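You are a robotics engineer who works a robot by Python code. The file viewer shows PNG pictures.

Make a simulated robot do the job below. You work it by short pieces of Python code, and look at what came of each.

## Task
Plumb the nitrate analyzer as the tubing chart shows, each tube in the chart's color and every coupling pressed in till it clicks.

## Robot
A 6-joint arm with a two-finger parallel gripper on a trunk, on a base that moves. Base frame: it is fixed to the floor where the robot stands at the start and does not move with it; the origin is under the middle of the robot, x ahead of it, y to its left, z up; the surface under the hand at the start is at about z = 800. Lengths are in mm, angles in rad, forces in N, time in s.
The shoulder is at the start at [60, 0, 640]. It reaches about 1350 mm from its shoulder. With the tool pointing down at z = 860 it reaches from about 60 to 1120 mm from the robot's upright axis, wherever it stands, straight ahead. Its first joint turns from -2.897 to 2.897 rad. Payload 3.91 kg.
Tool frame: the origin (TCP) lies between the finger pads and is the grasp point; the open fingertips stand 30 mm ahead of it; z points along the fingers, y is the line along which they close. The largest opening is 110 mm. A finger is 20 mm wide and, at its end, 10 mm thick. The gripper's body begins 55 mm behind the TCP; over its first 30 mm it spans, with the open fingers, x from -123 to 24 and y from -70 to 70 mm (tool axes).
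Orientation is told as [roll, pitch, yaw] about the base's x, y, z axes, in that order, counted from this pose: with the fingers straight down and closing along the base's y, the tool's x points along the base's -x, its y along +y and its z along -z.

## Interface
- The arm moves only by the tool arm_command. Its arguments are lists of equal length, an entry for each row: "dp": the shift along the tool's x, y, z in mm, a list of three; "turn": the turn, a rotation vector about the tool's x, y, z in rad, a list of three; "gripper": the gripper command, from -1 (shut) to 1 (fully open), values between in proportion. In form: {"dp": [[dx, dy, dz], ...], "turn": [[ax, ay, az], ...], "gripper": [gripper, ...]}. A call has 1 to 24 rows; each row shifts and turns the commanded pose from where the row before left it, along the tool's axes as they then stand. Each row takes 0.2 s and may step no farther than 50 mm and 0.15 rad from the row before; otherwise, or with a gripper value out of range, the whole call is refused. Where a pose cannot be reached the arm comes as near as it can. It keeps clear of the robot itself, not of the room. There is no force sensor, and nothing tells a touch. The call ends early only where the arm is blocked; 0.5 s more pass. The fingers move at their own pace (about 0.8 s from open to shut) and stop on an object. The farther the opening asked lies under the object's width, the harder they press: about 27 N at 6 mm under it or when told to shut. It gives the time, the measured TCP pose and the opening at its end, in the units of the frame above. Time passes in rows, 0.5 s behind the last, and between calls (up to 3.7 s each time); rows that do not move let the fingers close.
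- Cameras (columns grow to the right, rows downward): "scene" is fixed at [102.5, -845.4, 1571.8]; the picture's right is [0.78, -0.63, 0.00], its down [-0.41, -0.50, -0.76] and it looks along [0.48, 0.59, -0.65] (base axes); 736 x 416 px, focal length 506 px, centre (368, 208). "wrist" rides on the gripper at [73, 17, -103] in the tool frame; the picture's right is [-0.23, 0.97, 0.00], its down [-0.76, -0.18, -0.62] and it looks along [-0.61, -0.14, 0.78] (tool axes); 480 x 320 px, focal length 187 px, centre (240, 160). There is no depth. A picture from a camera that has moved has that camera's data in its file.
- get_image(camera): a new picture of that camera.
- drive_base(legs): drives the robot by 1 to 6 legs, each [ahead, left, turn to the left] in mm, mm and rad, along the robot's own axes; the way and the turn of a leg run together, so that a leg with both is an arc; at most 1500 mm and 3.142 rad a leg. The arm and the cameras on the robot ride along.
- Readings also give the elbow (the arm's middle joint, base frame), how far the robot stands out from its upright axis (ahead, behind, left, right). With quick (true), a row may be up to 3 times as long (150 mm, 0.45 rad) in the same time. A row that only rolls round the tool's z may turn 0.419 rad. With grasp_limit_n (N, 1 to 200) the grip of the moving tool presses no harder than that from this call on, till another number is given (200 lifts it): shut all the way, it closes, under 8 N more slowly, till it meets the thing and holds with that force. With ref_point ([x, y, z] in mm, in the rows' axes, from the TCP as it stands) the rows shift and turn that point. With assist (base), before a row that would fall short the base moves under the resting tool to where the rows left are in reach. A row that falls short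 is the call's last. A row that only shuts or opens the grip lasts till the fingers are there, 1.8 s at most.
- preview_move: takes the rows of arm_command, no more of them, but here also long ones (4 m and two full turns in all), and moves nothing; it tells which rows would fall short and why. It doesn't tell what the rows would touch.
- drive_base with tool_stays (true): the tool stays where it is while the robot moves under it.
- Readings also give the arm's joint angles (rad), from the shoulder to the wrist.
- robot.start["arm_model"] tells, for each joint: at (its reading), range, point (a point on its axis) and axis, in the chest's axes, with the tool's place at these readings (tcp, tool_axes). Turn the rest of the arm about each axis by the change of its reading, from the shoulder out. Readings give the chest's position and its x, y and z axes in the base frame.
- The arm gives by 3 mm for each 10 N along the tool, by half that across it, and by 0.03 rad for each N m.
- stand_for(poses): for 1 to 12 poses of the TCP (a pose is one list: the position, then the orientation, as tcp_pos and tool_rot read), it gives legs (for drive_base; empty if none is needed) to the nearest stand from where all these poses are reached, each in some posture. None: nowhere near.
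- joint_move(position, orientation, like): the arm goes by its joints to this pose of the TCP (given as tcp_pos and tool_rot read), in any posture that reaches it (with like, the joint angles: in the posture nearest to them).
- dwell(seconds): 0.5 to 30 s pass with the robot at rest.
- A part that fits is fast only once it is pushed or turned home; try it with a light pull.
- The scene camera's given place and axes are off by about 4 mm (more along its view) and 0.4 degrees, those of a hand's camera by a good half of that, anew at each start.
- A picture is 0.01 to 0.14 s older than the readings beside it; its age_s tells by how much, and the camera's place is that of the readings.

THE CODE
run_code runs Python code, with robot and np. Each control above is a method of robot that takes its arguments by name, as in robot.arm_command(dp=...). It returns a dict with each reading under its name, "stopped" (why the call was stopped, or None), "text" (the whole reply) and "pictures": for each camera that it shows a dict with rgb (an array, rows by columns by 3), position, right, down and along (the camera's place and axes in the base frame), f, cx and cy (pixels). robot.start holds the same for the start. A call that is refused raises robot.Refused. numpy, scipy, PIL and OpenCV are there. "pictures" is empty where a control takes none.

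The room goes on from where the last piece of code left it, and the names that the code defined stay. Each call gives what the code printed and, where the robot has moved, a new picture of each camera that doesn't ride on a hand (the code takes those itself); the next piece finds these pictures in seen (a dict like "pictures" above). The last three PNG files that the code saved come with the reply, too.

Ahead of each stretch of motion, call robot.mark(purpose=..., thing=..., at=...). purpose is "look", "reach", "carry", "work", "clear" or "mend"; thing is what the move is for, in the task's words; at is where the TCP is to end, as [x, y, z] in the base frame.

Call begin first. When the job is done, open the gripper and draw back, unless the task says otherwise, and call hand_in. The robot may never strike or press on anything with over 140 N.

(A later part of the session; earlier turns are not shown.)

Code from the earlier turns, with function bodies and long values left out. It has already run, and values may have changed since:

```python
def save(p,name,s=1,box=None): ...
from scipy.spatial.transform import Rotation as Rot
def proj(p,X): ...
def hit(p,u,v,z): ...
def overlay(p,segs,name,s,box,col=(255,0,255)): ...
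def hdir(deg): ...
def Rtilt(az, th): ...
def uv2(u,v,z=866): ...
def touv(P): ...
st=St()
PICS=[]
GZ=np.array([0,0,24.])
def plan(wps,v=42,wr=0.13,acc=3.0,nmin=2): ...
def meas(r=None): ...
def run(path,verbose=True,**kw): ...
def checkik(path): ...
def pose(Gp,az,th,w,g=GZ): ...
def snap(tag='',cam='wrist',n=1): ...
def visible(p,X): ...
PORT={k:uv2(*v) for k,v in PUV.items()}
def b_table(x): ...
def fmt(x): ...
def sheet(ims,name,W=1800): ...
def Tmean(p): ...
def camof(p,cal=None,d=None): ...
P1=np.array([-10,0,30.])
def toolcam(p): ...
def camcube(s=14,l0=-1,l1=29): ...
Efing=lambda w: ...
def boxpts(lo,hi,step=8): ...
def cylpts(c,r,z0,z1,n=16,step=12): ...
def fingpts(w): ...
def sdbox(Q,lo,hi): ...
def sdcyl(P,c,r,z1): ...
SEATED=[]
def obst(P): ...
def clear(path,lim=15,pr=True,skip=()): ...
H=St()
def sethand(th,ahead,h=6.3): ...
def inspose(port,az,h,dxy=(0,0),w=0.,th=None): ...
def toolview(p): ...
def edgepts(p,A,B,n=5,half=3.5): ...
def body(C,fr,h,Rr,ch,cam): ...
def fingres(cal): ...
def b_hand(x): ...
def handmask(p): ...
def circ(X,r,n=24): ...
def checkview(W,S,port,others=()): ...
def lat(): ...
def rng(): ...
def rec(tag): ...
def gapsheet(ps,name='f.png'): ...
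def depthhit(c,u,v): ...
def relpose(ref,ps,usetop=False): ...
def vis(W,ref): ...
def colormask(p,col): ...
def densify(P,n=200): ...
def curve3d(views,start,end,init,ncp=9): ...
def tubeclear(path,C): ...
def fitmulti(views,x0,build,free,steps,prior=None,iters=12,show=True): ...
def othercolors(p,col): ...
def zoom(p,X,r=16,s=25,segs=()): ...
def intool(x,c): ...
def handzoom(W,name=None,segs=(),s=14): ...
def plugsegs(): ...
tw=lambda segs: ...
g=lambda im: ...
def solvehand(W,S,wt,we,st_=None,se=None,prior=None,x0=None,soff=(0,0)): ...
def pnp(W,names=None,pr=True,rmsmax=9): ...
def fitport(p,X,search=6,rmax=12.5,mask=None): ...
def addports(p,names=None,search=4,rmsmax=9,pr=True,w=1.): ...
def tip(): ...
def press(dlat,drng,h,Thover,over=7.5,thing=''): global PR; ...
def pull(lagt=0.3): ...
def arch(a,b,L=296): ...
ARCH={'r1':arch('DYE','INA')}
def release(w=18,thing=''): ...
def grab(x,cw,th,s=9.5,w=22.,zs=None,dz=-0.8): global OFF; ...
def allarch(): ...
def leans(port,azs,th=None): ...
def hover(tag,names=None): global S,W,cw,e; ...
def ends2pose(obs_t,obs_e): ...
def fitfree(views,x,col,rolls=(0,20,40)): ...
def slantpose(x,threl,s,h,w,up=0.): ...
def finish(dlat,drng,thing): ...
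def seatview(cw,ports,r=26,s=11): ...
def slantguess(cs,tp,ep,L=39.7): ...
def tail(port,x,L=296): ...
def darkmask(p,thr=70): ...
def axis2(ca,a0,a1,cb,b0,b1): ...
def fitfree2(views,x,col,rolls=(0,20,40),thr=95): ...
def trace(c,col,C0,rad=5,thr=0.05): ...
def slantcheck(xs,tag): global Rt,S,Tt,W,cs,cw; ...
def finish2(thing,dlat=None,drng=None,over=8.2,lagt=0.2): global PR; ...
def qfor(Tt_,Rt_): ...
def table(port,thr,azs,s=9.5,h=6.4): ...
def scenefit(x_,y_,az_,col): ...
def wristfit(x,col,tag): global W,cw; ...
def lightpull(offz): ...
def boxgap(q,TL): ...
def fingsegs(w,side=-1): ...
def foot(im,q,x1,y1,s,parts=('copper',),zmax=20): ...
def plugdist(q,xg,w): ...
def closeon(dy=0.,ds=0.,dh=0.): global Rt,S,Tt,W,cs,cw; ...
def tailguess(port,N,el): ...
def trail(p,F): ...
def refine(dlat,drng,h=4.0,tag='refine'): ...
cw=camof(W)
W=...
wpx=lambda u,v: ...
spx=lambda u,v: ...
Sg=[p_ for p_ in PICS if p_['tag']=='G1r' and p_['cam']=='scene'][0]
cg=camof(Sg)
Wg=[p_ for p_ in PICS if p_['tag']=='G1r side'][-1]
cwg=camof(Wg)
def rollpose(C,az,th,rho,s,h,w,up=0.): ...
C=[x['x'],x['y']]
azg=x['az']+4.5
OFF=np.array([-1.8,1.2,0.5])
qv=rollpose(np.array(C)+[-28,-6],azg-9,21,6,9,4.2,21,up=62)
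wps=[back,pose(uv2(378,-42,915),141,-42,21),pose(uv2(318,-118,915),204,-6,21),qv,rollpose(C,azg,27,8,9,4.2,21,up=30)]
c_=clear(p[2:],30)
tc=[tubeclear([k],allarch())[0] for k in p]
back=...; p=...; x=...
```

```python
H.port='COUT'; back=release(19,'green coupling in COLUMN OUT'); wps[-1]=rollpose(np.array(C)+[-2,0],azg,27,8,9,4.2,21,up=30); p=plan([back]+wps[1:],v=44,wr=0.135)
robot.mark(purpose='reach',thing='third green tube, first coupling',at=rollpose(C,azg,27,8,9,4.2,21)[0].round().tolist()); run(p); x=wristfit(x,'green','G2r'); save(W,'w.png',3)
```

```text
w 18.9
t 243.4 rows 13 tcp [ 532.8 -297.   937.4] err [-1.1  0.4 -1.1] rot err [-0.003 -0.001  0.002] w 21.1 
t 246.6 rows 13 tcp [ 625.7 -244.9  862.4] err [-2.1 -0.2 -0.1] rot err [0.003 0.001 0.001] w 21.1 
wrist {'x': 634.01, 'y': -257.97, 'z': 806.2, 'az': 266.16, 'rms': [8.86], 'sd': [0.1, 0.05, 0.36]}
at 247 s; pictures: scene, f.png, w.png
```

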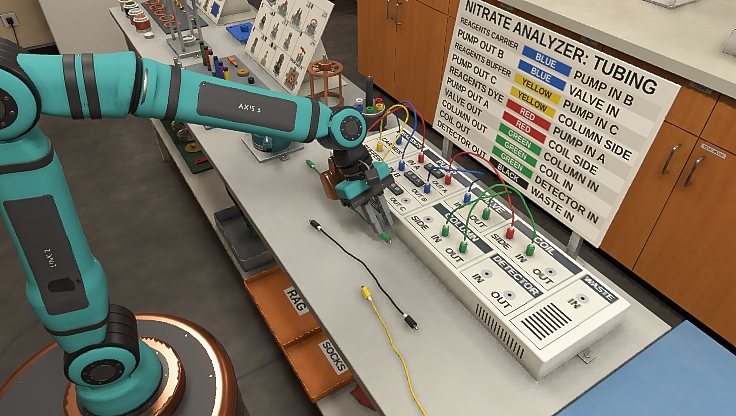

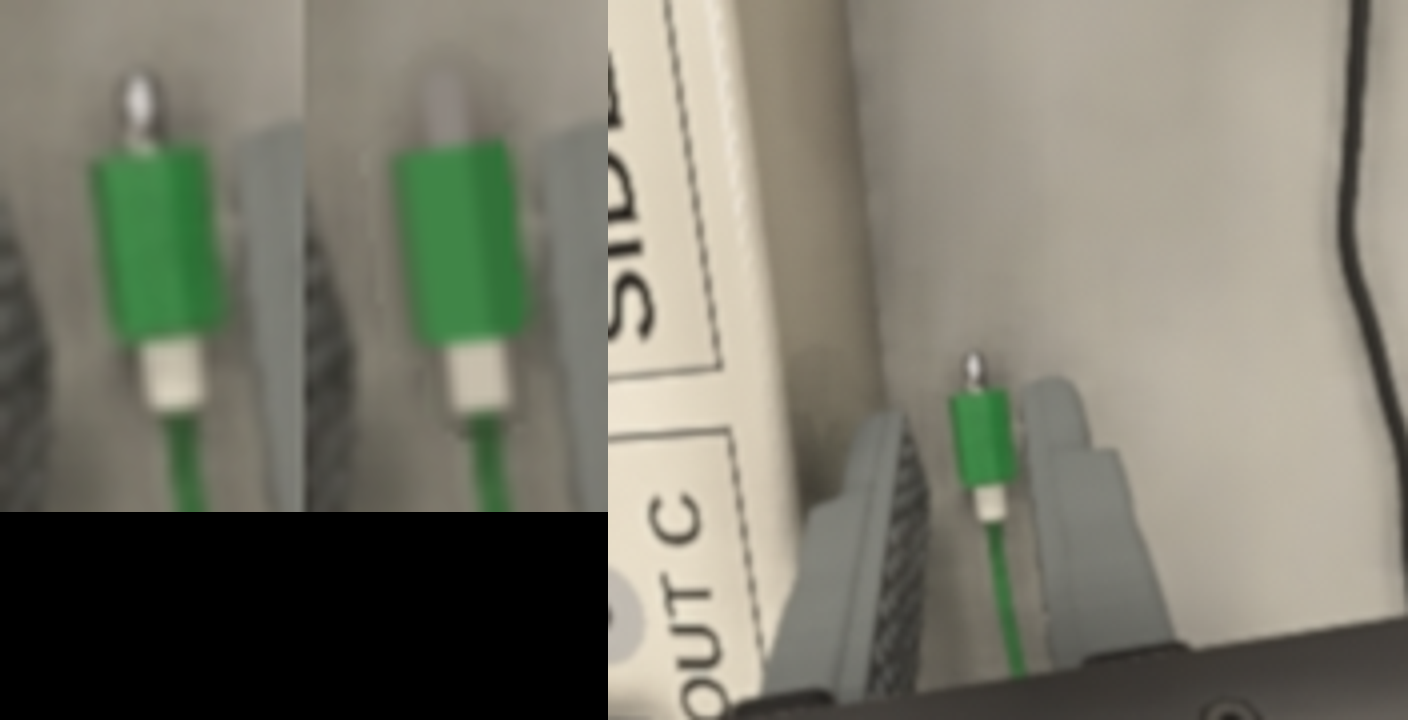

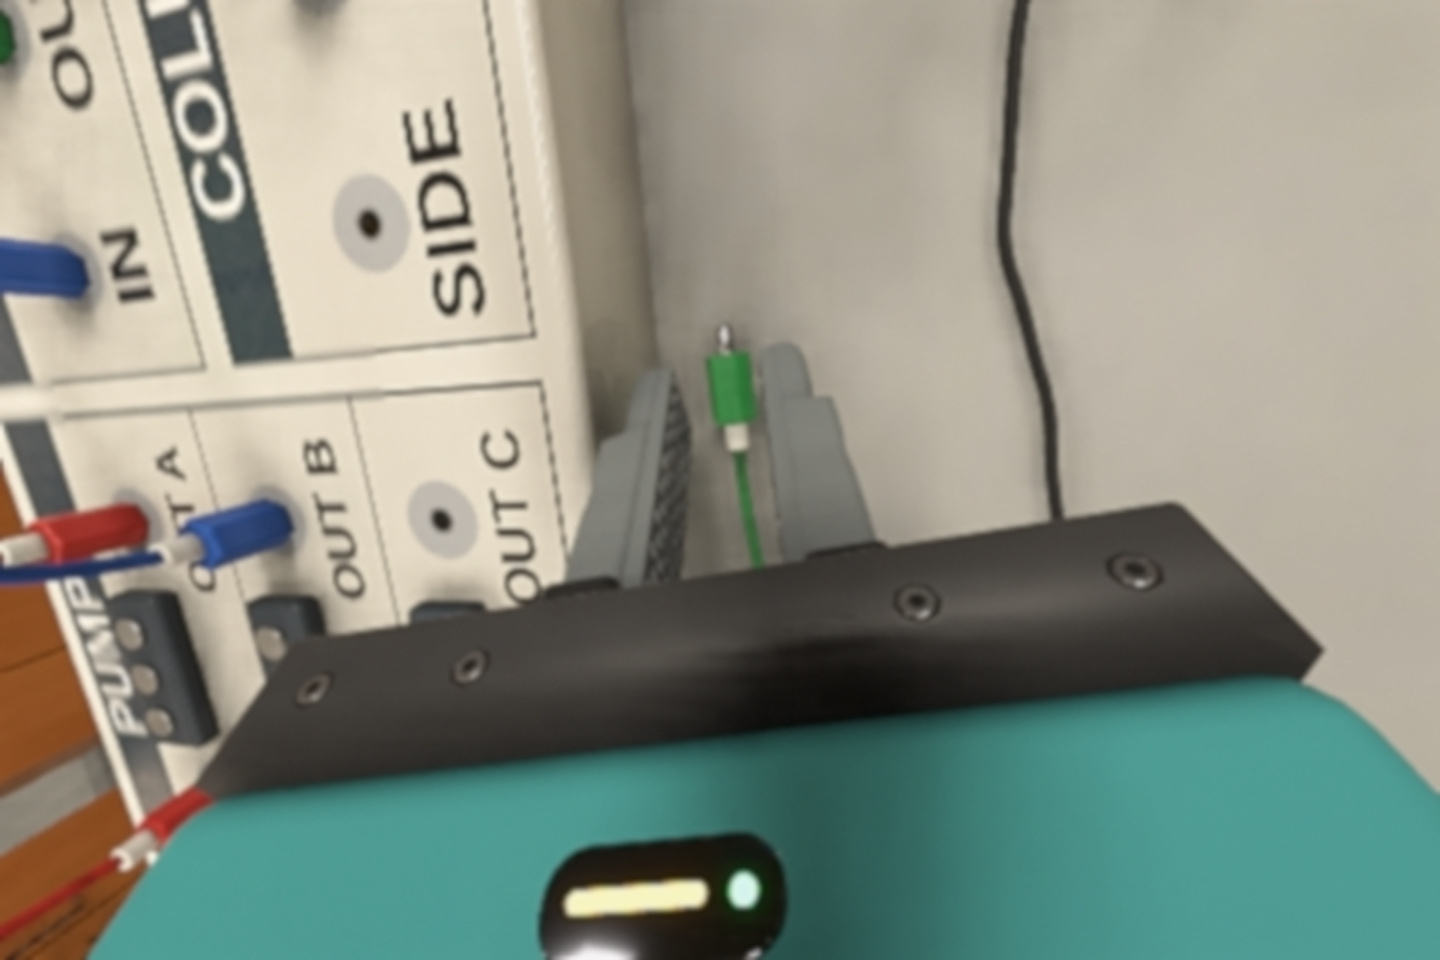

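```python
C=[x['x'],x['y']]; o=cw['T']-st.T; OFF=np.r_[0.6*o[:2]+0.4*np.array([-1.8,1.2]),0.8]
q=rollpose(C,azg,27,8,8.6,4.4,21); p=plan([q],v=11,wr=0.06); clear(p[-1:],12); run(p,verbose=False)
Tm,Rm=meas(); print('P1',Tm+Rm@P1,'lag',(Tm-st.T).round(1))
run([(st.T,st.R,0.),(st.T,st.R,0.)],verbose=False); W=snap('grab',n=4); cw=camof(W); print('width',W['w'],'P1',Tmean(W)+W['R']@P1,intool(dict(x,z=806.4),cw))
sethand(27,9,4.4); H.y=0.6; handzoom(W,'f.png',plugsegs(),10)
```

```text
clear [(-0.7, ('fingers', 'table'), 0), (0.6, ('fingers', 'analyzer'), 0), (10.8, ('copper', 'analyzer'), 0)]
P1 [ 636.333 -248.87   802.34 ] lag [-0.9  0.8  1. ]
width 13.4 P1 [ 636.333 -248.671  802.512] {'s': np.float64(9.309555325619211), 'h': np.float64(4.084483411805256), 'y': np.float64(1.8830318639344603), 'th': np.float64(26.399468736503124), 'yaw': np.float64(4.558352154783672)}
at 249 s; pictures: scene, f.png
```

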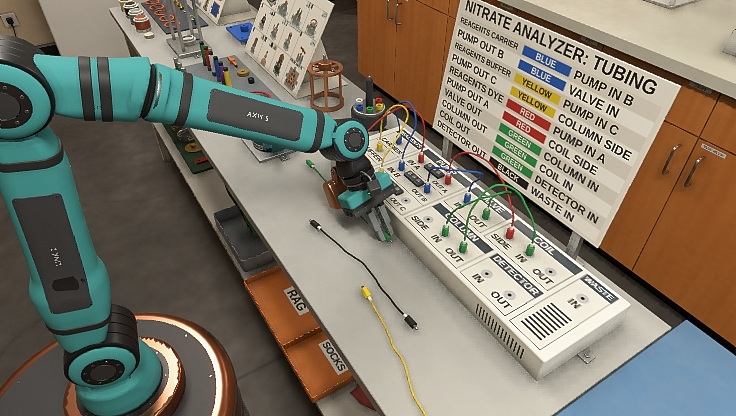

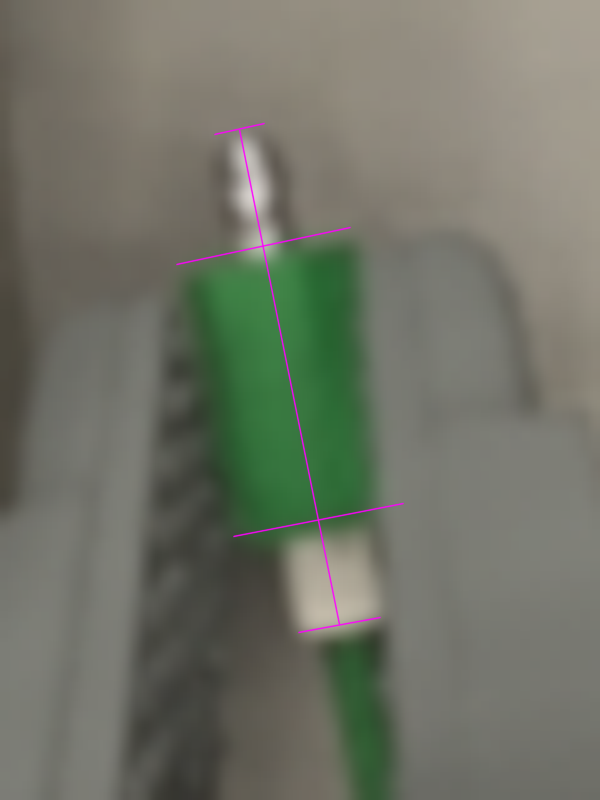

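```python
sethand(27,8.1,4.0); H.y=.8; H.port='DIN'; OFF=np.array([-1.2,1.2,0.0]); az=205
G=st.T+st.R@GZ; R1=Rot.from_rotvec(hdir(azg)*np.radians(6)).as_matrix()@Rtilt(azg-2,20)
def w2(cu,cv): return [(G+[-22,-12,45]-R1@GZ,R1,0.),pose(uv2(cu-90,cv+8,895),250,-5,0),pose(uv2(cu,cv+15,912),226,-36,0),pose(uv2(506,10,920),208,-58,0),inspose('DIN',az,21),inspose('DIN',az,10)]
for cu,cv in [(470,-90),(490,-125),(500,-150)]:
    p=plan(w2(cu,cv),v=38); print(cu,cv,len(p),trail(p,(662,93)))
checkik(p); clear(p,24); print(tubeclear(p,allarch()))
```

```text
470 -90 19 (array([276., -49.]), 107)
490 -125 19 (array([285., -66.]), 111)
500 -150 20 (array([291., -77.]), 114)
rows 20 max joint step 0.13 min j5 0.91 ok [ 0.93  0.29  1.73  1.21  1.2  -1.91]
clear [(6.6, ('fingers', 'analyzer'), 0), (8.2, ('fingers', 'table'), 0), (12.5, ('copper', 'analyzer'), 0)]
(54.5, 'fingers', 18)
at 249 s; pictures: none, as the robot has not moved
```

```python
Hs=dict(vars(H)); SEATED.append('DIN')
for thr in (22,25,28): table('KOUT',thr,[238,245,250,255,260],s=11)
SEATED.append('KOUT'); ARCH['tmp']=arch('DIN','KOUT'); table('DOUT',27,[190,200,210,220],s=10); SEATED.append('DOUT')
for thr in (22,25): table('WIN',thr,[212,220,228,236],s=11)
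del SEATED[-3:]; del ARCH['tmp']
for k,v in Hs.items():
    if not k.startswith('_'): setattr(H,k,v)
print(SEATED,H.th,H.port)
```

```text
KOUT 22 238: j1.77/1.1 cam-ana -13 t45 | 245: j1.88/1.1 cam-ana -4 t47 | 250: j1.96/1.1 cam-ana 2 t48 | 255: j2.05/1.0 cam-ana 7 t49 | 260: j2.13/1.0 cam-ana 11 t49
KOUT 25 238: j1.75/1.1 cam-ana -7 t45 | 245: j1.87/1.0 cam-ana -2 t47 | 250: j1.95/1.0 cam-ana 4 t48 | 255: j2.03/1.0 cam-ana 9 t49 | 260: j2.11/1.0 cam-ana 13 t49
KOUT 28 238: j1.74/1.0 cam-ana -2 t45 | 245: j1.85/1.0 cam-ana 2 t47 | 250: j1.93/1.0 cam-ana 6 t48 | 255: j2.01/0.9 cam-ana 10 t49 | 260: j2.09/0.9 cam-ana 14 t49
DOUT 27 190: j1.00/1.3 bod-ana 32 t44 | 200: j1.16/1.2 bod-ana 29 t44 | 210: j1.33/1.2 bod-ana 29 t45 | 220: j1.48/1.1 bod-ana 29 t46
WIN 22 212: j1.41/1.2 cam-ana 11 t60 | 220: j1.54/1.2 bod-ana 22 t61 | 228: j1.68/1.1 bod-ana 22 t62 | 236: j1.82/1.1 bod-ana 22 t64
WIN 25 212: j1.39/1.2 cam-ana 12 t60 | 220: j1.53/1.1 bod-ana 27 t61 | 228: j1.67/1.1 bod-ana 27 t62 | 236: j1.81/1.1 bod-ana 27 t64
['DYE', 'INA', 'INB', 'CARRIER', 'INC', 'BUFFER', 'KSIDE', 'OUTA', 'VIN', 'OUTB', 'VOUT', 'CIN', 'KIN', 'COUT'] 27 DIN
at 249 s; pictures: none, as the robot has not moved
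```

```python
p=plan(w2(490,-130),v=38); checkik(p); c_=clear(p[3:],24)
if all(c[0]>8 for c in c_):
    robot.mark(purpose='carry',thing='green tube to DETECTOR IN',at=p[-1][0].round().tolist()); run(p); hover('DIN')
```

```text
rows 19 max joint step 0.14 min j5 0.91 ok [ 0.93  0.29  1.73  1.21  1.2  -1.91]
clear [(20.3, ('fingers', 'analyzer'), 15)]
t 254.2 rows 19 tcp [ 656.3 -504.5  901.9] err [-1.7  1.1 -0.9] rot err [ 0.001  0.005 -0.003] w 13.4 
pnp ['DOUT'] [ 0.   0.1 -0.   0.  -0.   0. ] res [ 0. -0.]
lat 1.32 rng -0.11 z 8.62 off [-1.7  2.4 -1.3]
tip-port [-0.65  1.15  8.62] axis [-0.005  0.001 -1.   ]
at 254 s; pictures: scene, f.png
```

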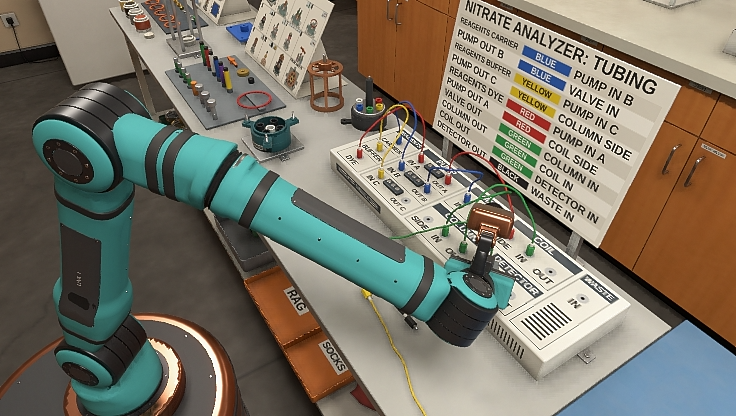

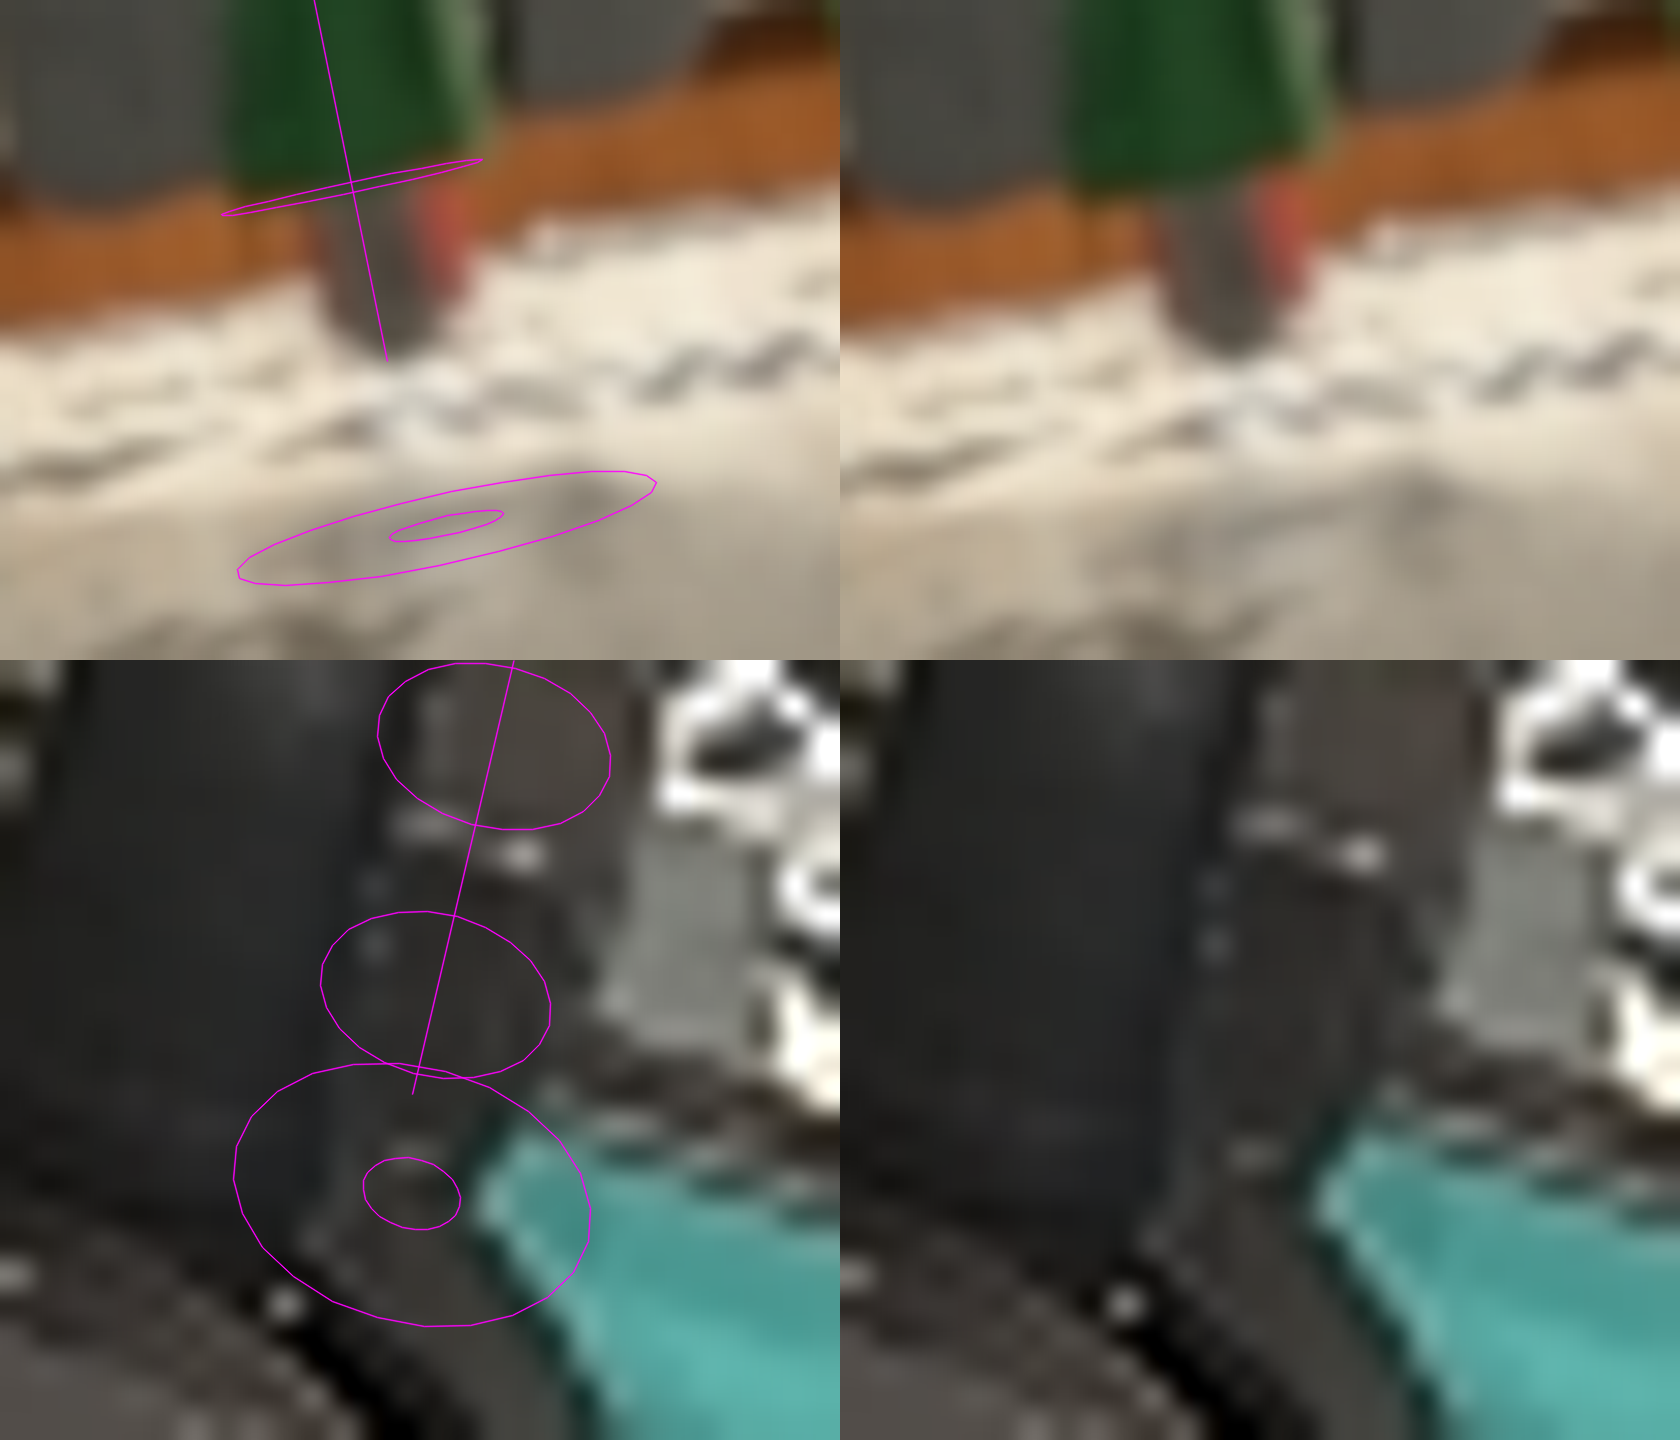

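```python
def plugcheck(cw,ports,r=20,s=11):
    ims=[]
    for k in ports:
        X=PORT[k]; up=np.array([0,0,1.])
        if not visible(cw,X+11*up): continue
        segs=(circ(X+22*up,7.0)+circ(X,7.0)+[(X,X+40*up)]) if k in SEATED else circ(X,11)+circ(X,3)
        ctr=proj(cw,X+14*up); rr=r; box=(int(ctr[0]-rr),int(ctr[1]-rr*1.3),int(ctr[0]+rr),int(ctr[1]+rr*1.3))
        ims.append(g(overlay(cw,segs,None,s,box))[::-1,::-1]); print(k,'%.2f mm/px'%(np.linalg.norm(X-cw['position'])/187),end='; ')
    sheet(ims,'f.png',1800)
plugcheck(cw,['CIN','COUT','VOUT','KIN','DOUT','KOUT','OUTB','INC'])
```

```text
CIN 1.26 mm/px; COUT 1.03 mm/px; VOUT 1.63 mm/px; KIN 1.34 mm/px; DOUT 0.74 mm/px; KOUT 1.30 mm/px; OUTB 1.99 mm/px; INC 2.36 mm/px;
at 254 s; pictures: f.png
```

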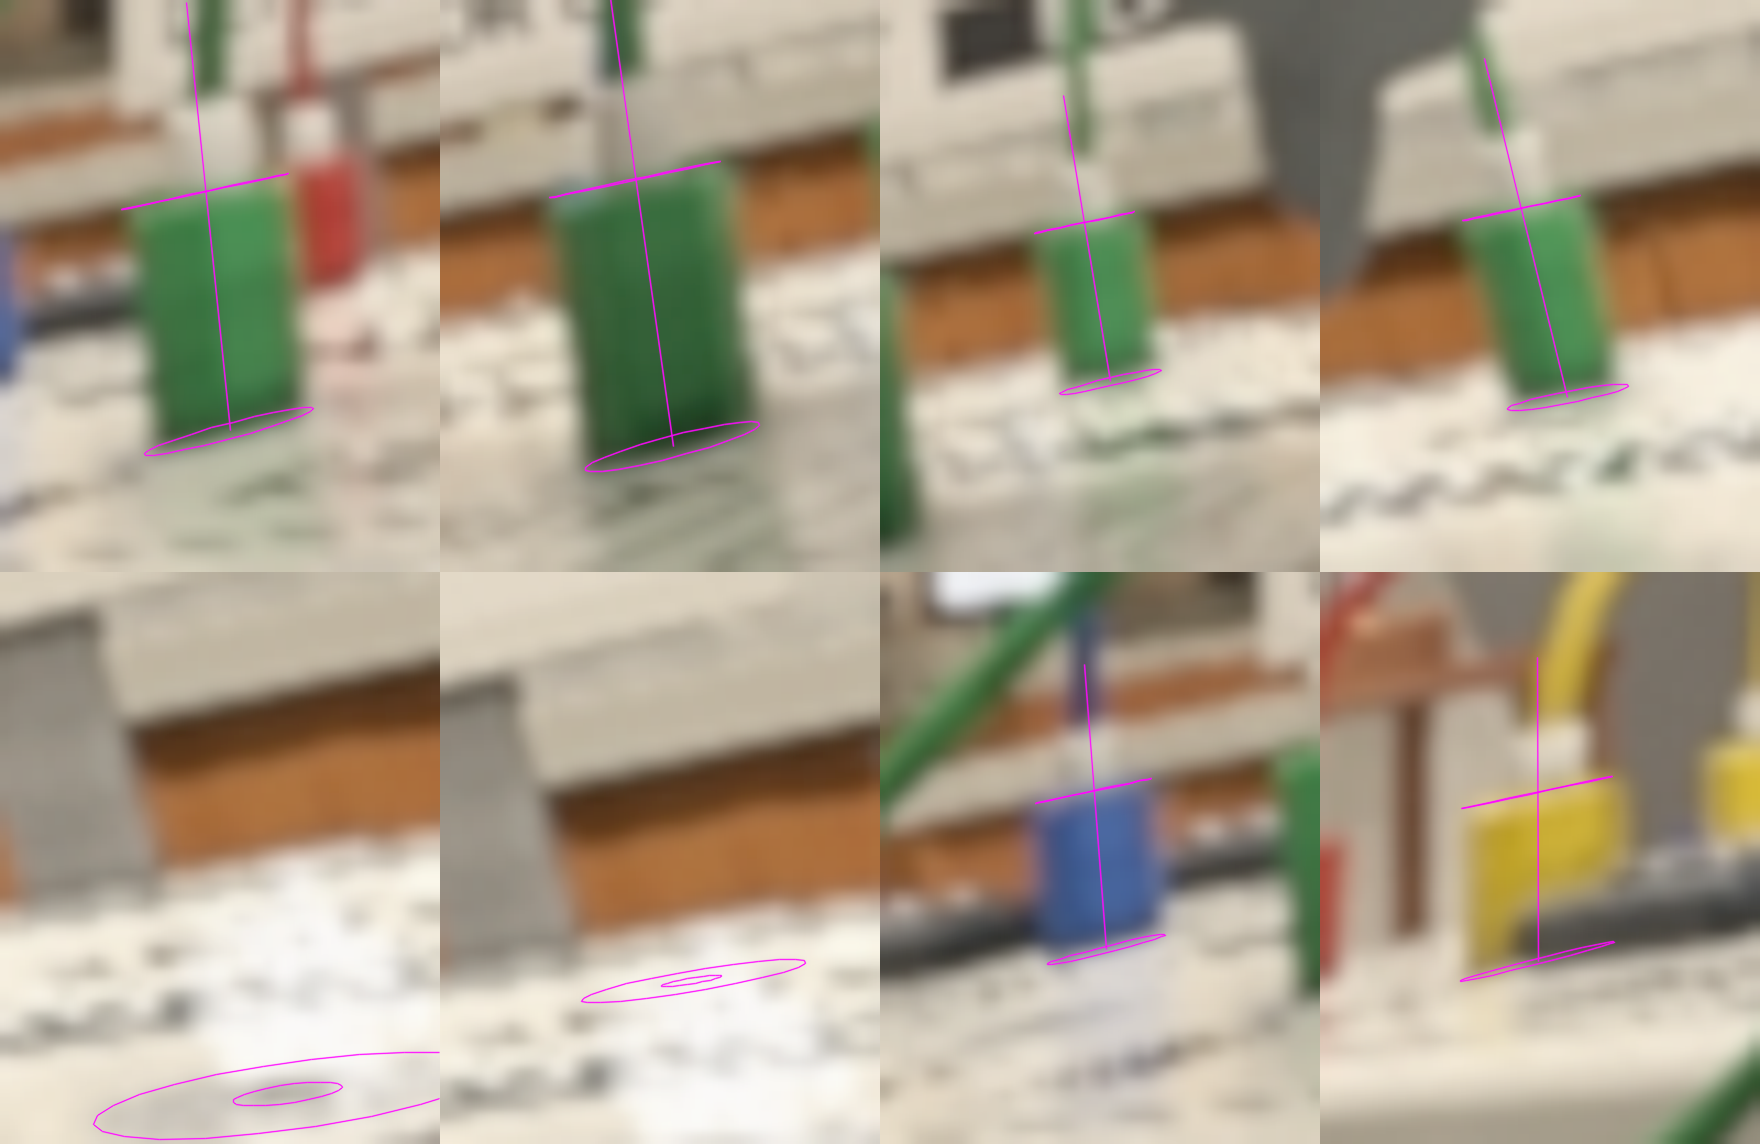

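```python
H.y=.7
finish2('green coupling in DETECTOR IN',dlat=-1.3,drng=0.1,lagt=1.2)
S=snap('G2l','scene',n=6); cs=camof(S); save(S,'s.png',9,(320,180,520,310))
```

```text
e lat 1.22 rng -0.11 h 8.62 -> -1.30 0.10 az -155.0
press cmd z 875.8 lag 7.68 lat 3.54 rng -0.38 pitch -0.0184 tip [ 0.53  1.   -8.79] w 13.4
pull cmd z 882.8 lag 1.17 lat 2.60 rng 0.27 pitch -0.0055 tip [ 1.08  0.36 -8.69] w 13.4
at 257 s; pictures: scene, f.png, s.png
```

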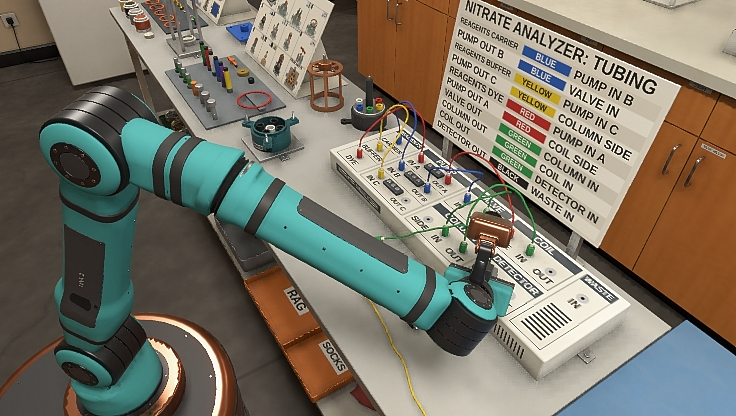

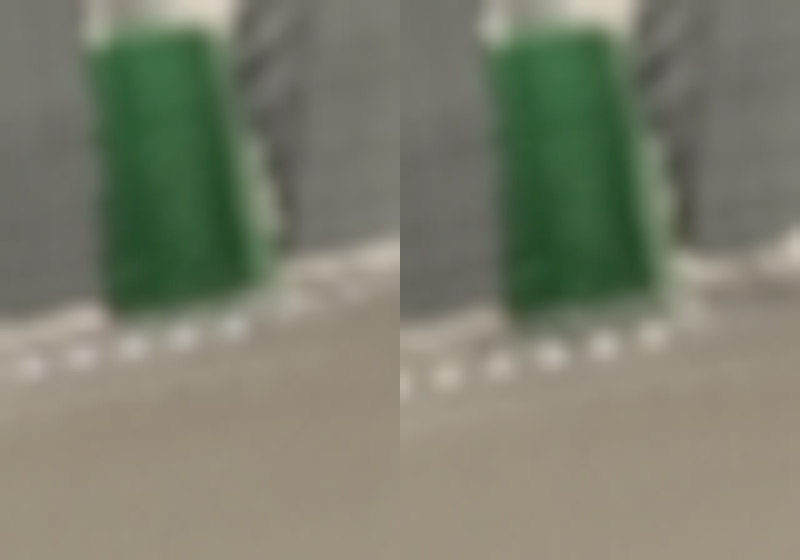

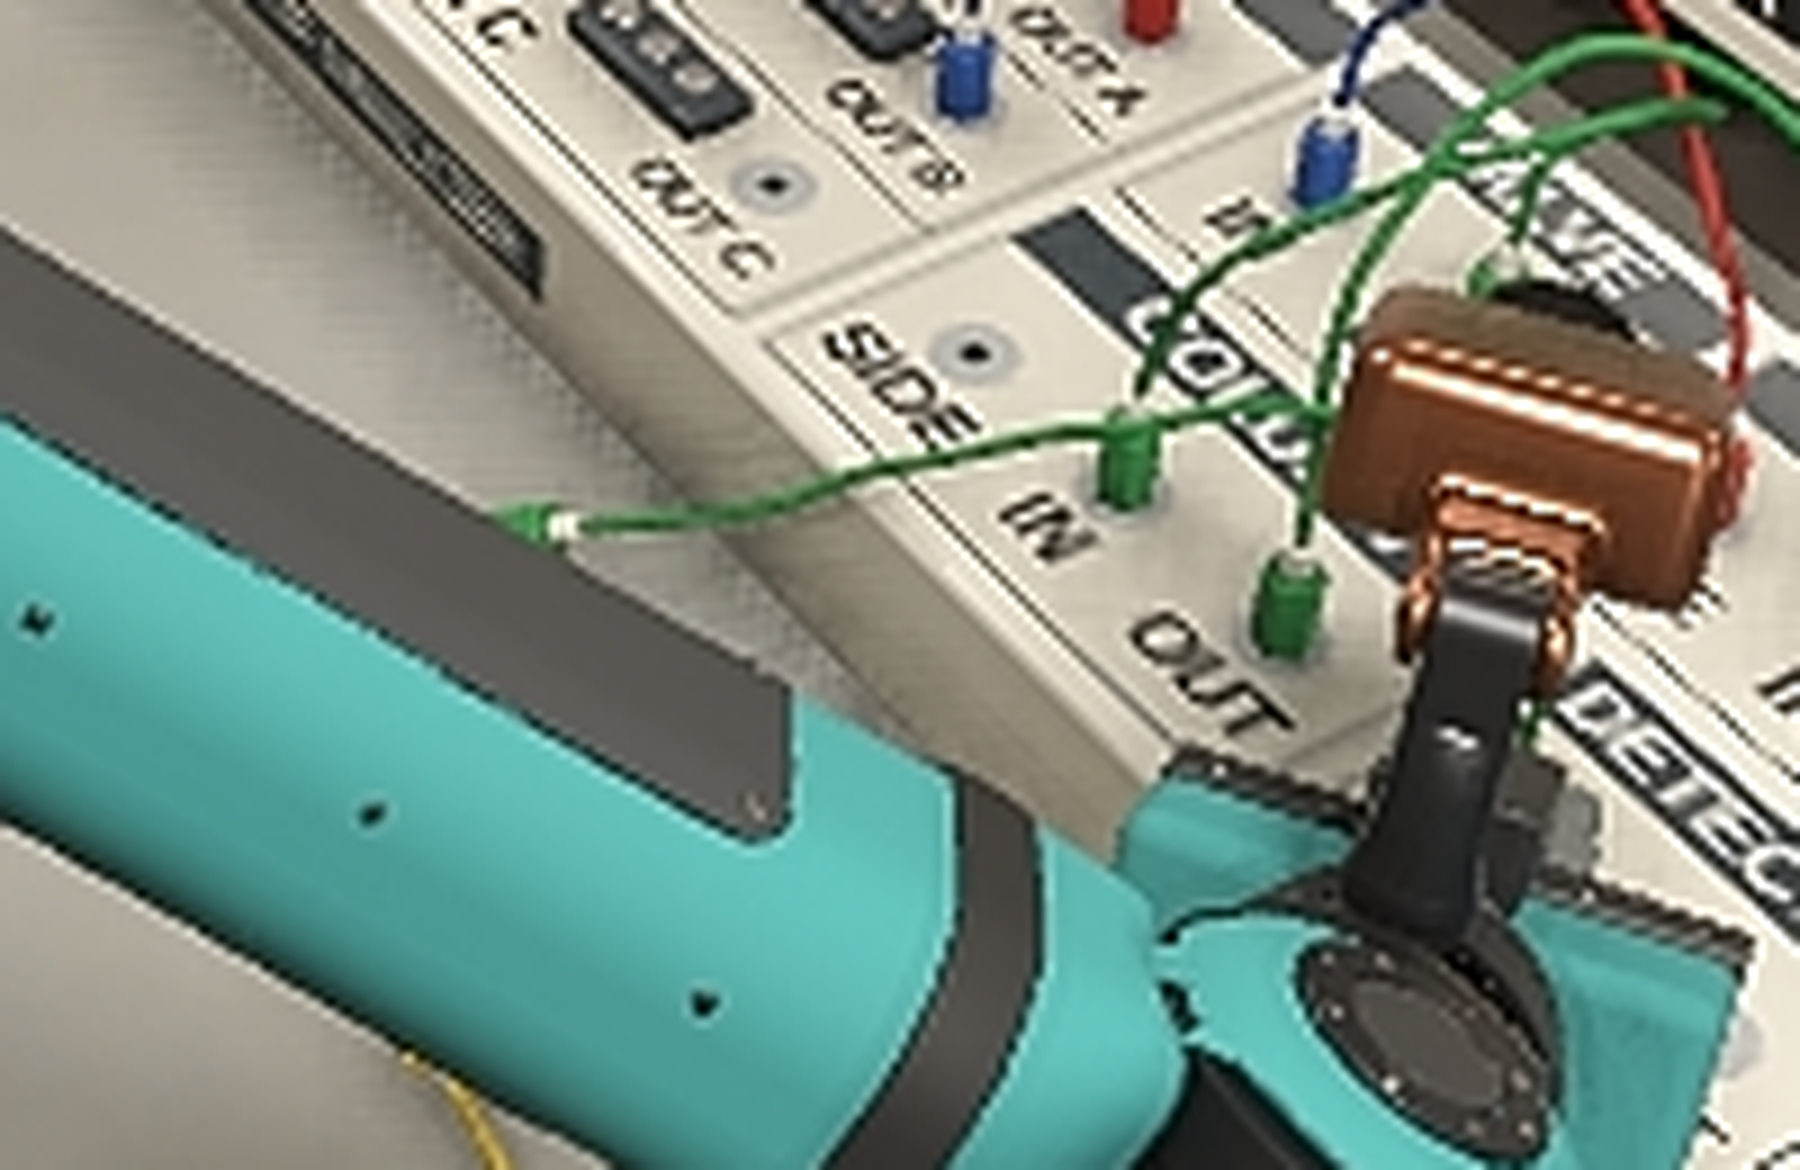

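```python
T1=st.T+[0,0,2.0]; run([(T1,st.R,0.)],verbose=False); Wp=rec('pull'); tz=(Tmean(Wp)+Wp['R']@tip()-PORT['DIN'])[2]
if tz<-7.8:
    back=release(20,'green coupling in DETECTOR IN'); p=plan([(back[0]+[0,0,6],back[1],24)],v=24); run(p)
    W=snap('DIN after',n=4); cw=camof(W); plugcheck(cw,['DIN','COUT','CIN','KIN'],20,11)
    S=snap('G2l','scene',n=6); cs=camof(S); save(S,'s.png',9,(320,180,520,310))
```

```text
pull cmd z 884.8 lag -0.62 lat 2.93 rng 0.33 pitch 0.0005 tip [ 0.79  0.65 -8.64] w 13.4
w 20.5
t 259.2 rows 4 tcp [ 630.4 -518.4  905.2] err [-0.   1.5 -0.8] rot err [0.002 0.002 0.005] w 24.4 
DIN 0.98 mm/px; COUT 1.19 mm/px; CIN 1.41 mm/px; KIN 1.49 mm/px;
at 259 s; pictures: scene, f.png, s.png
```

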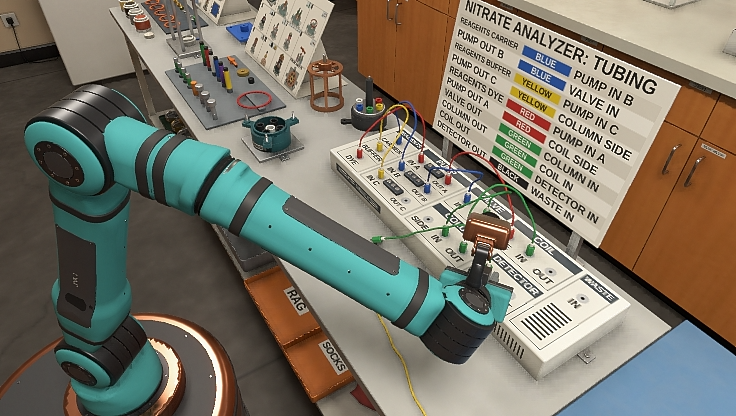

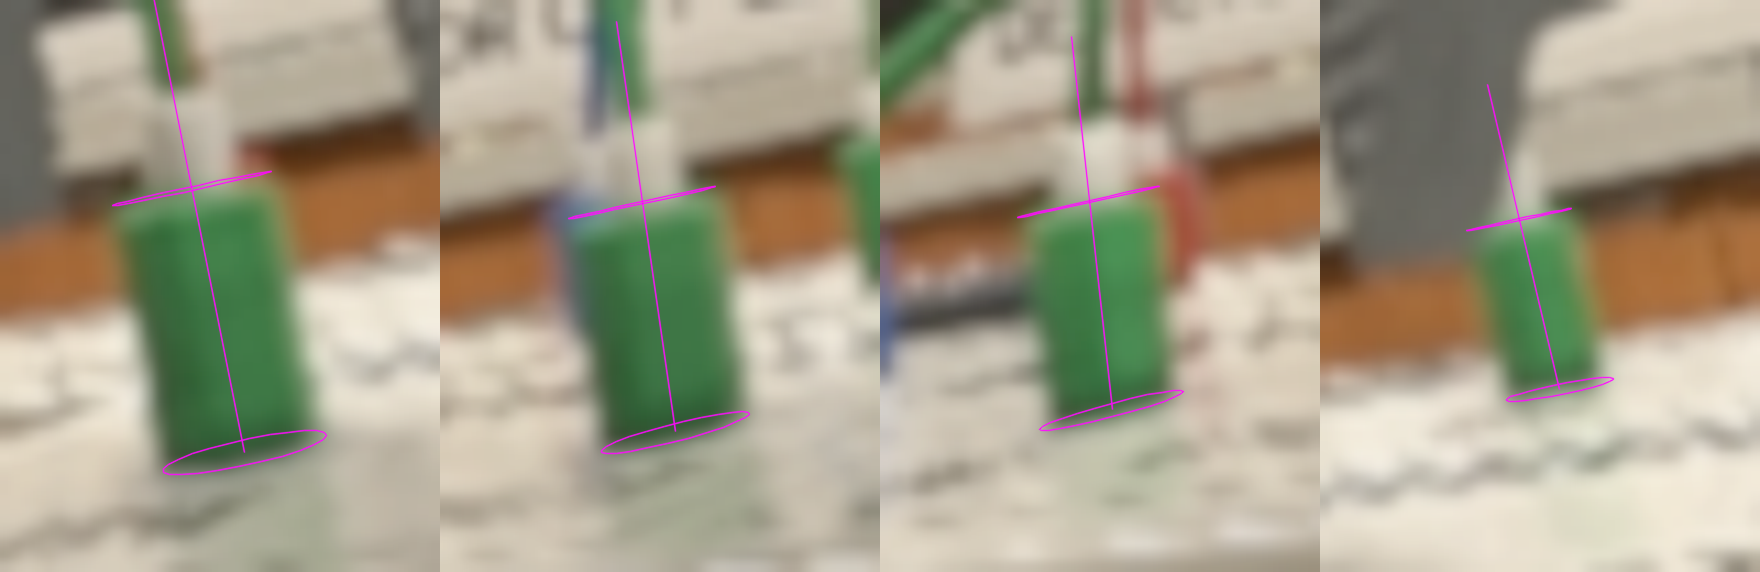

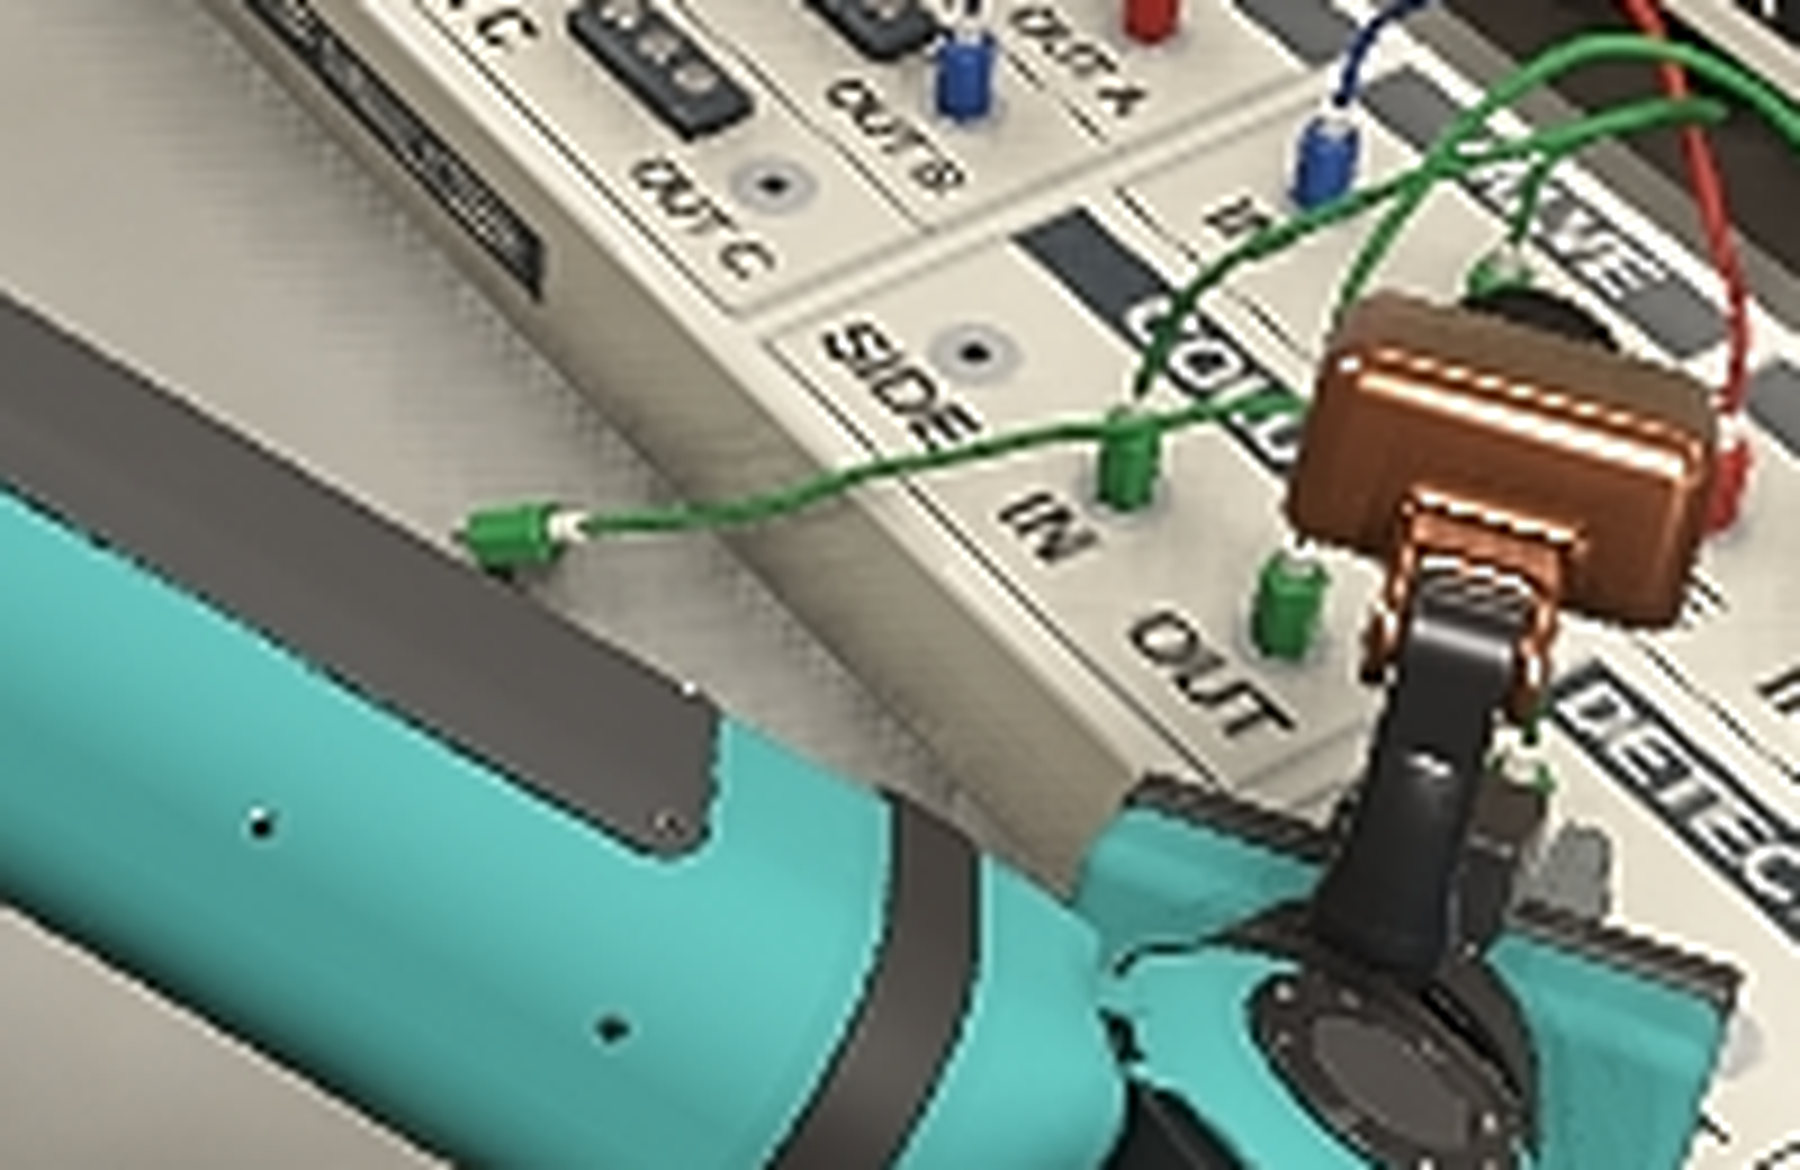

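```python
x0=slantguess(cs,(320+448/9,180+543/9),(320+582/9,180+526/9)); print(fmt(x0),touv(np.array([x0['x'],x0['y'],0])))
for az_ in (100,105,110,115):
    for el in (-18,-24,-30):
        a=hdir(az_)*np.cos(np.radians(el))+[0,0,np.sin(np.radians(el))]; Cc=hit(cs,376.9,239.7,802-20*a[2]); d=proj(cs,Cc+20*a)-proj(cs,Cc-19.7*a); print(az_,el,Cc.round(),d.round(1),end=' | ')
    print()
```

```text
{'x': 612.27, 'y': -255.44, 'z': 812.27, 'az': 116.6, 'el': -29.58, 'roll': 0.0} [277.712 -44.699]
100 -18 [ 614. -253.  808.] [-13.5  -4. ] | 100 -24 [ 613. -254.  810.] [-13.   -2.4] | 100 -30 [ 611. -256.  812.] [-12.4  -0.7] | 
105 -18 [ 614. -253.  808.] [-14.4  -3.1] | 105 -24 [ 613. -254.  810.] [-13.9  -1.6] | 105 -30 [ 611. -256.  812.] [-13.2   0. ] | 
110 -18 [ 614. -253.  808.] [-15.2  -2.3] | 110 -24 [ 613. -254.  810.] [-14.7  -0.7] | 110 -30 [ 611. -256.  812.] [-14.    0.8] | 
115 -18 [ 614. -253.  808.] [-15.9  -1.3] | 115 -24 [ 613. -254.  810.] [-15.4   0.2] | 115 -30 [ 611. -256.  812.] [-14.6   1.7] |
at 259 s; pictures: none, as the robot has not moved
```

```python
x0=dict(x=611.8,y=-255.8,z=812.2,az=116.,el=-30.,roll=0.); X=np.array([x0['x'],x0['y'],x0['z']]); OFF=np.array([-1.5,1.0,0.0])
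TL=densify(tail('DIN',x0),200); TLh=TL+np.c_[np.zeros((200,2)),8*np.sin(np.linspace(0,np.pi,200))]
qa=slantpose(dict(x0,az=102),33,11,6,30,up=48)
wps=[pose(uv2(500,-75,915),180,-42,30),pose(uv2(385,-95,912),135,-14,30),qa]
p=plan(wps,v=42); checkik(p); c_=clear(p[1:],20); tc=[tubeclear([k],np.r_[TLh,allarch()])[0] for k in p]; print(tc)
if min(tc)>12 and all(c[0]>8 for c in c_):
    robot.mark(purpose='reach',thing='third green tube, second coupling',at=slantpose(x0,33,11,6,28)[0].round().tolist()); run(p)
    W=snap('G2l top',n=4); c1=camof(W); S=snap('G2l','scene',n=6); cs=camof(S)
    sheet([zoom(c1,X,24,18),zoom(cs,X,14,30)],'f.png'); save(W,'w.png',3); save(S,'s.png',9,(340,180,540,310))
```

```text
rows 19 max joint step 0.24 min j5 0.83 ok [0.46 0.07 1.83 0.04 1.28 0.89]
clear [(16.6, ('fingers', 'analyzer'), 17)]
[36.3, 48.0, 69.9, 92.8, 108.5, 107.9, 103.7, 99.3, 94.9, 90.7, 86.9, 83.8, 81.2, 72.7, 59.0, 44.3, 35.0, 28.9, 26.5]
t 263.5 rows 19 tcp [ 614.8 -260.5  889.2] err [ 0.1  2.8 -1.7] rot err [-0.     0.004  0.003] w 30.4 
box (215, 81, 263, 129) 18
box (363, 225, 391, 253) 30
at 263 s; pictures: scene, f.png, w.png, s.png
```

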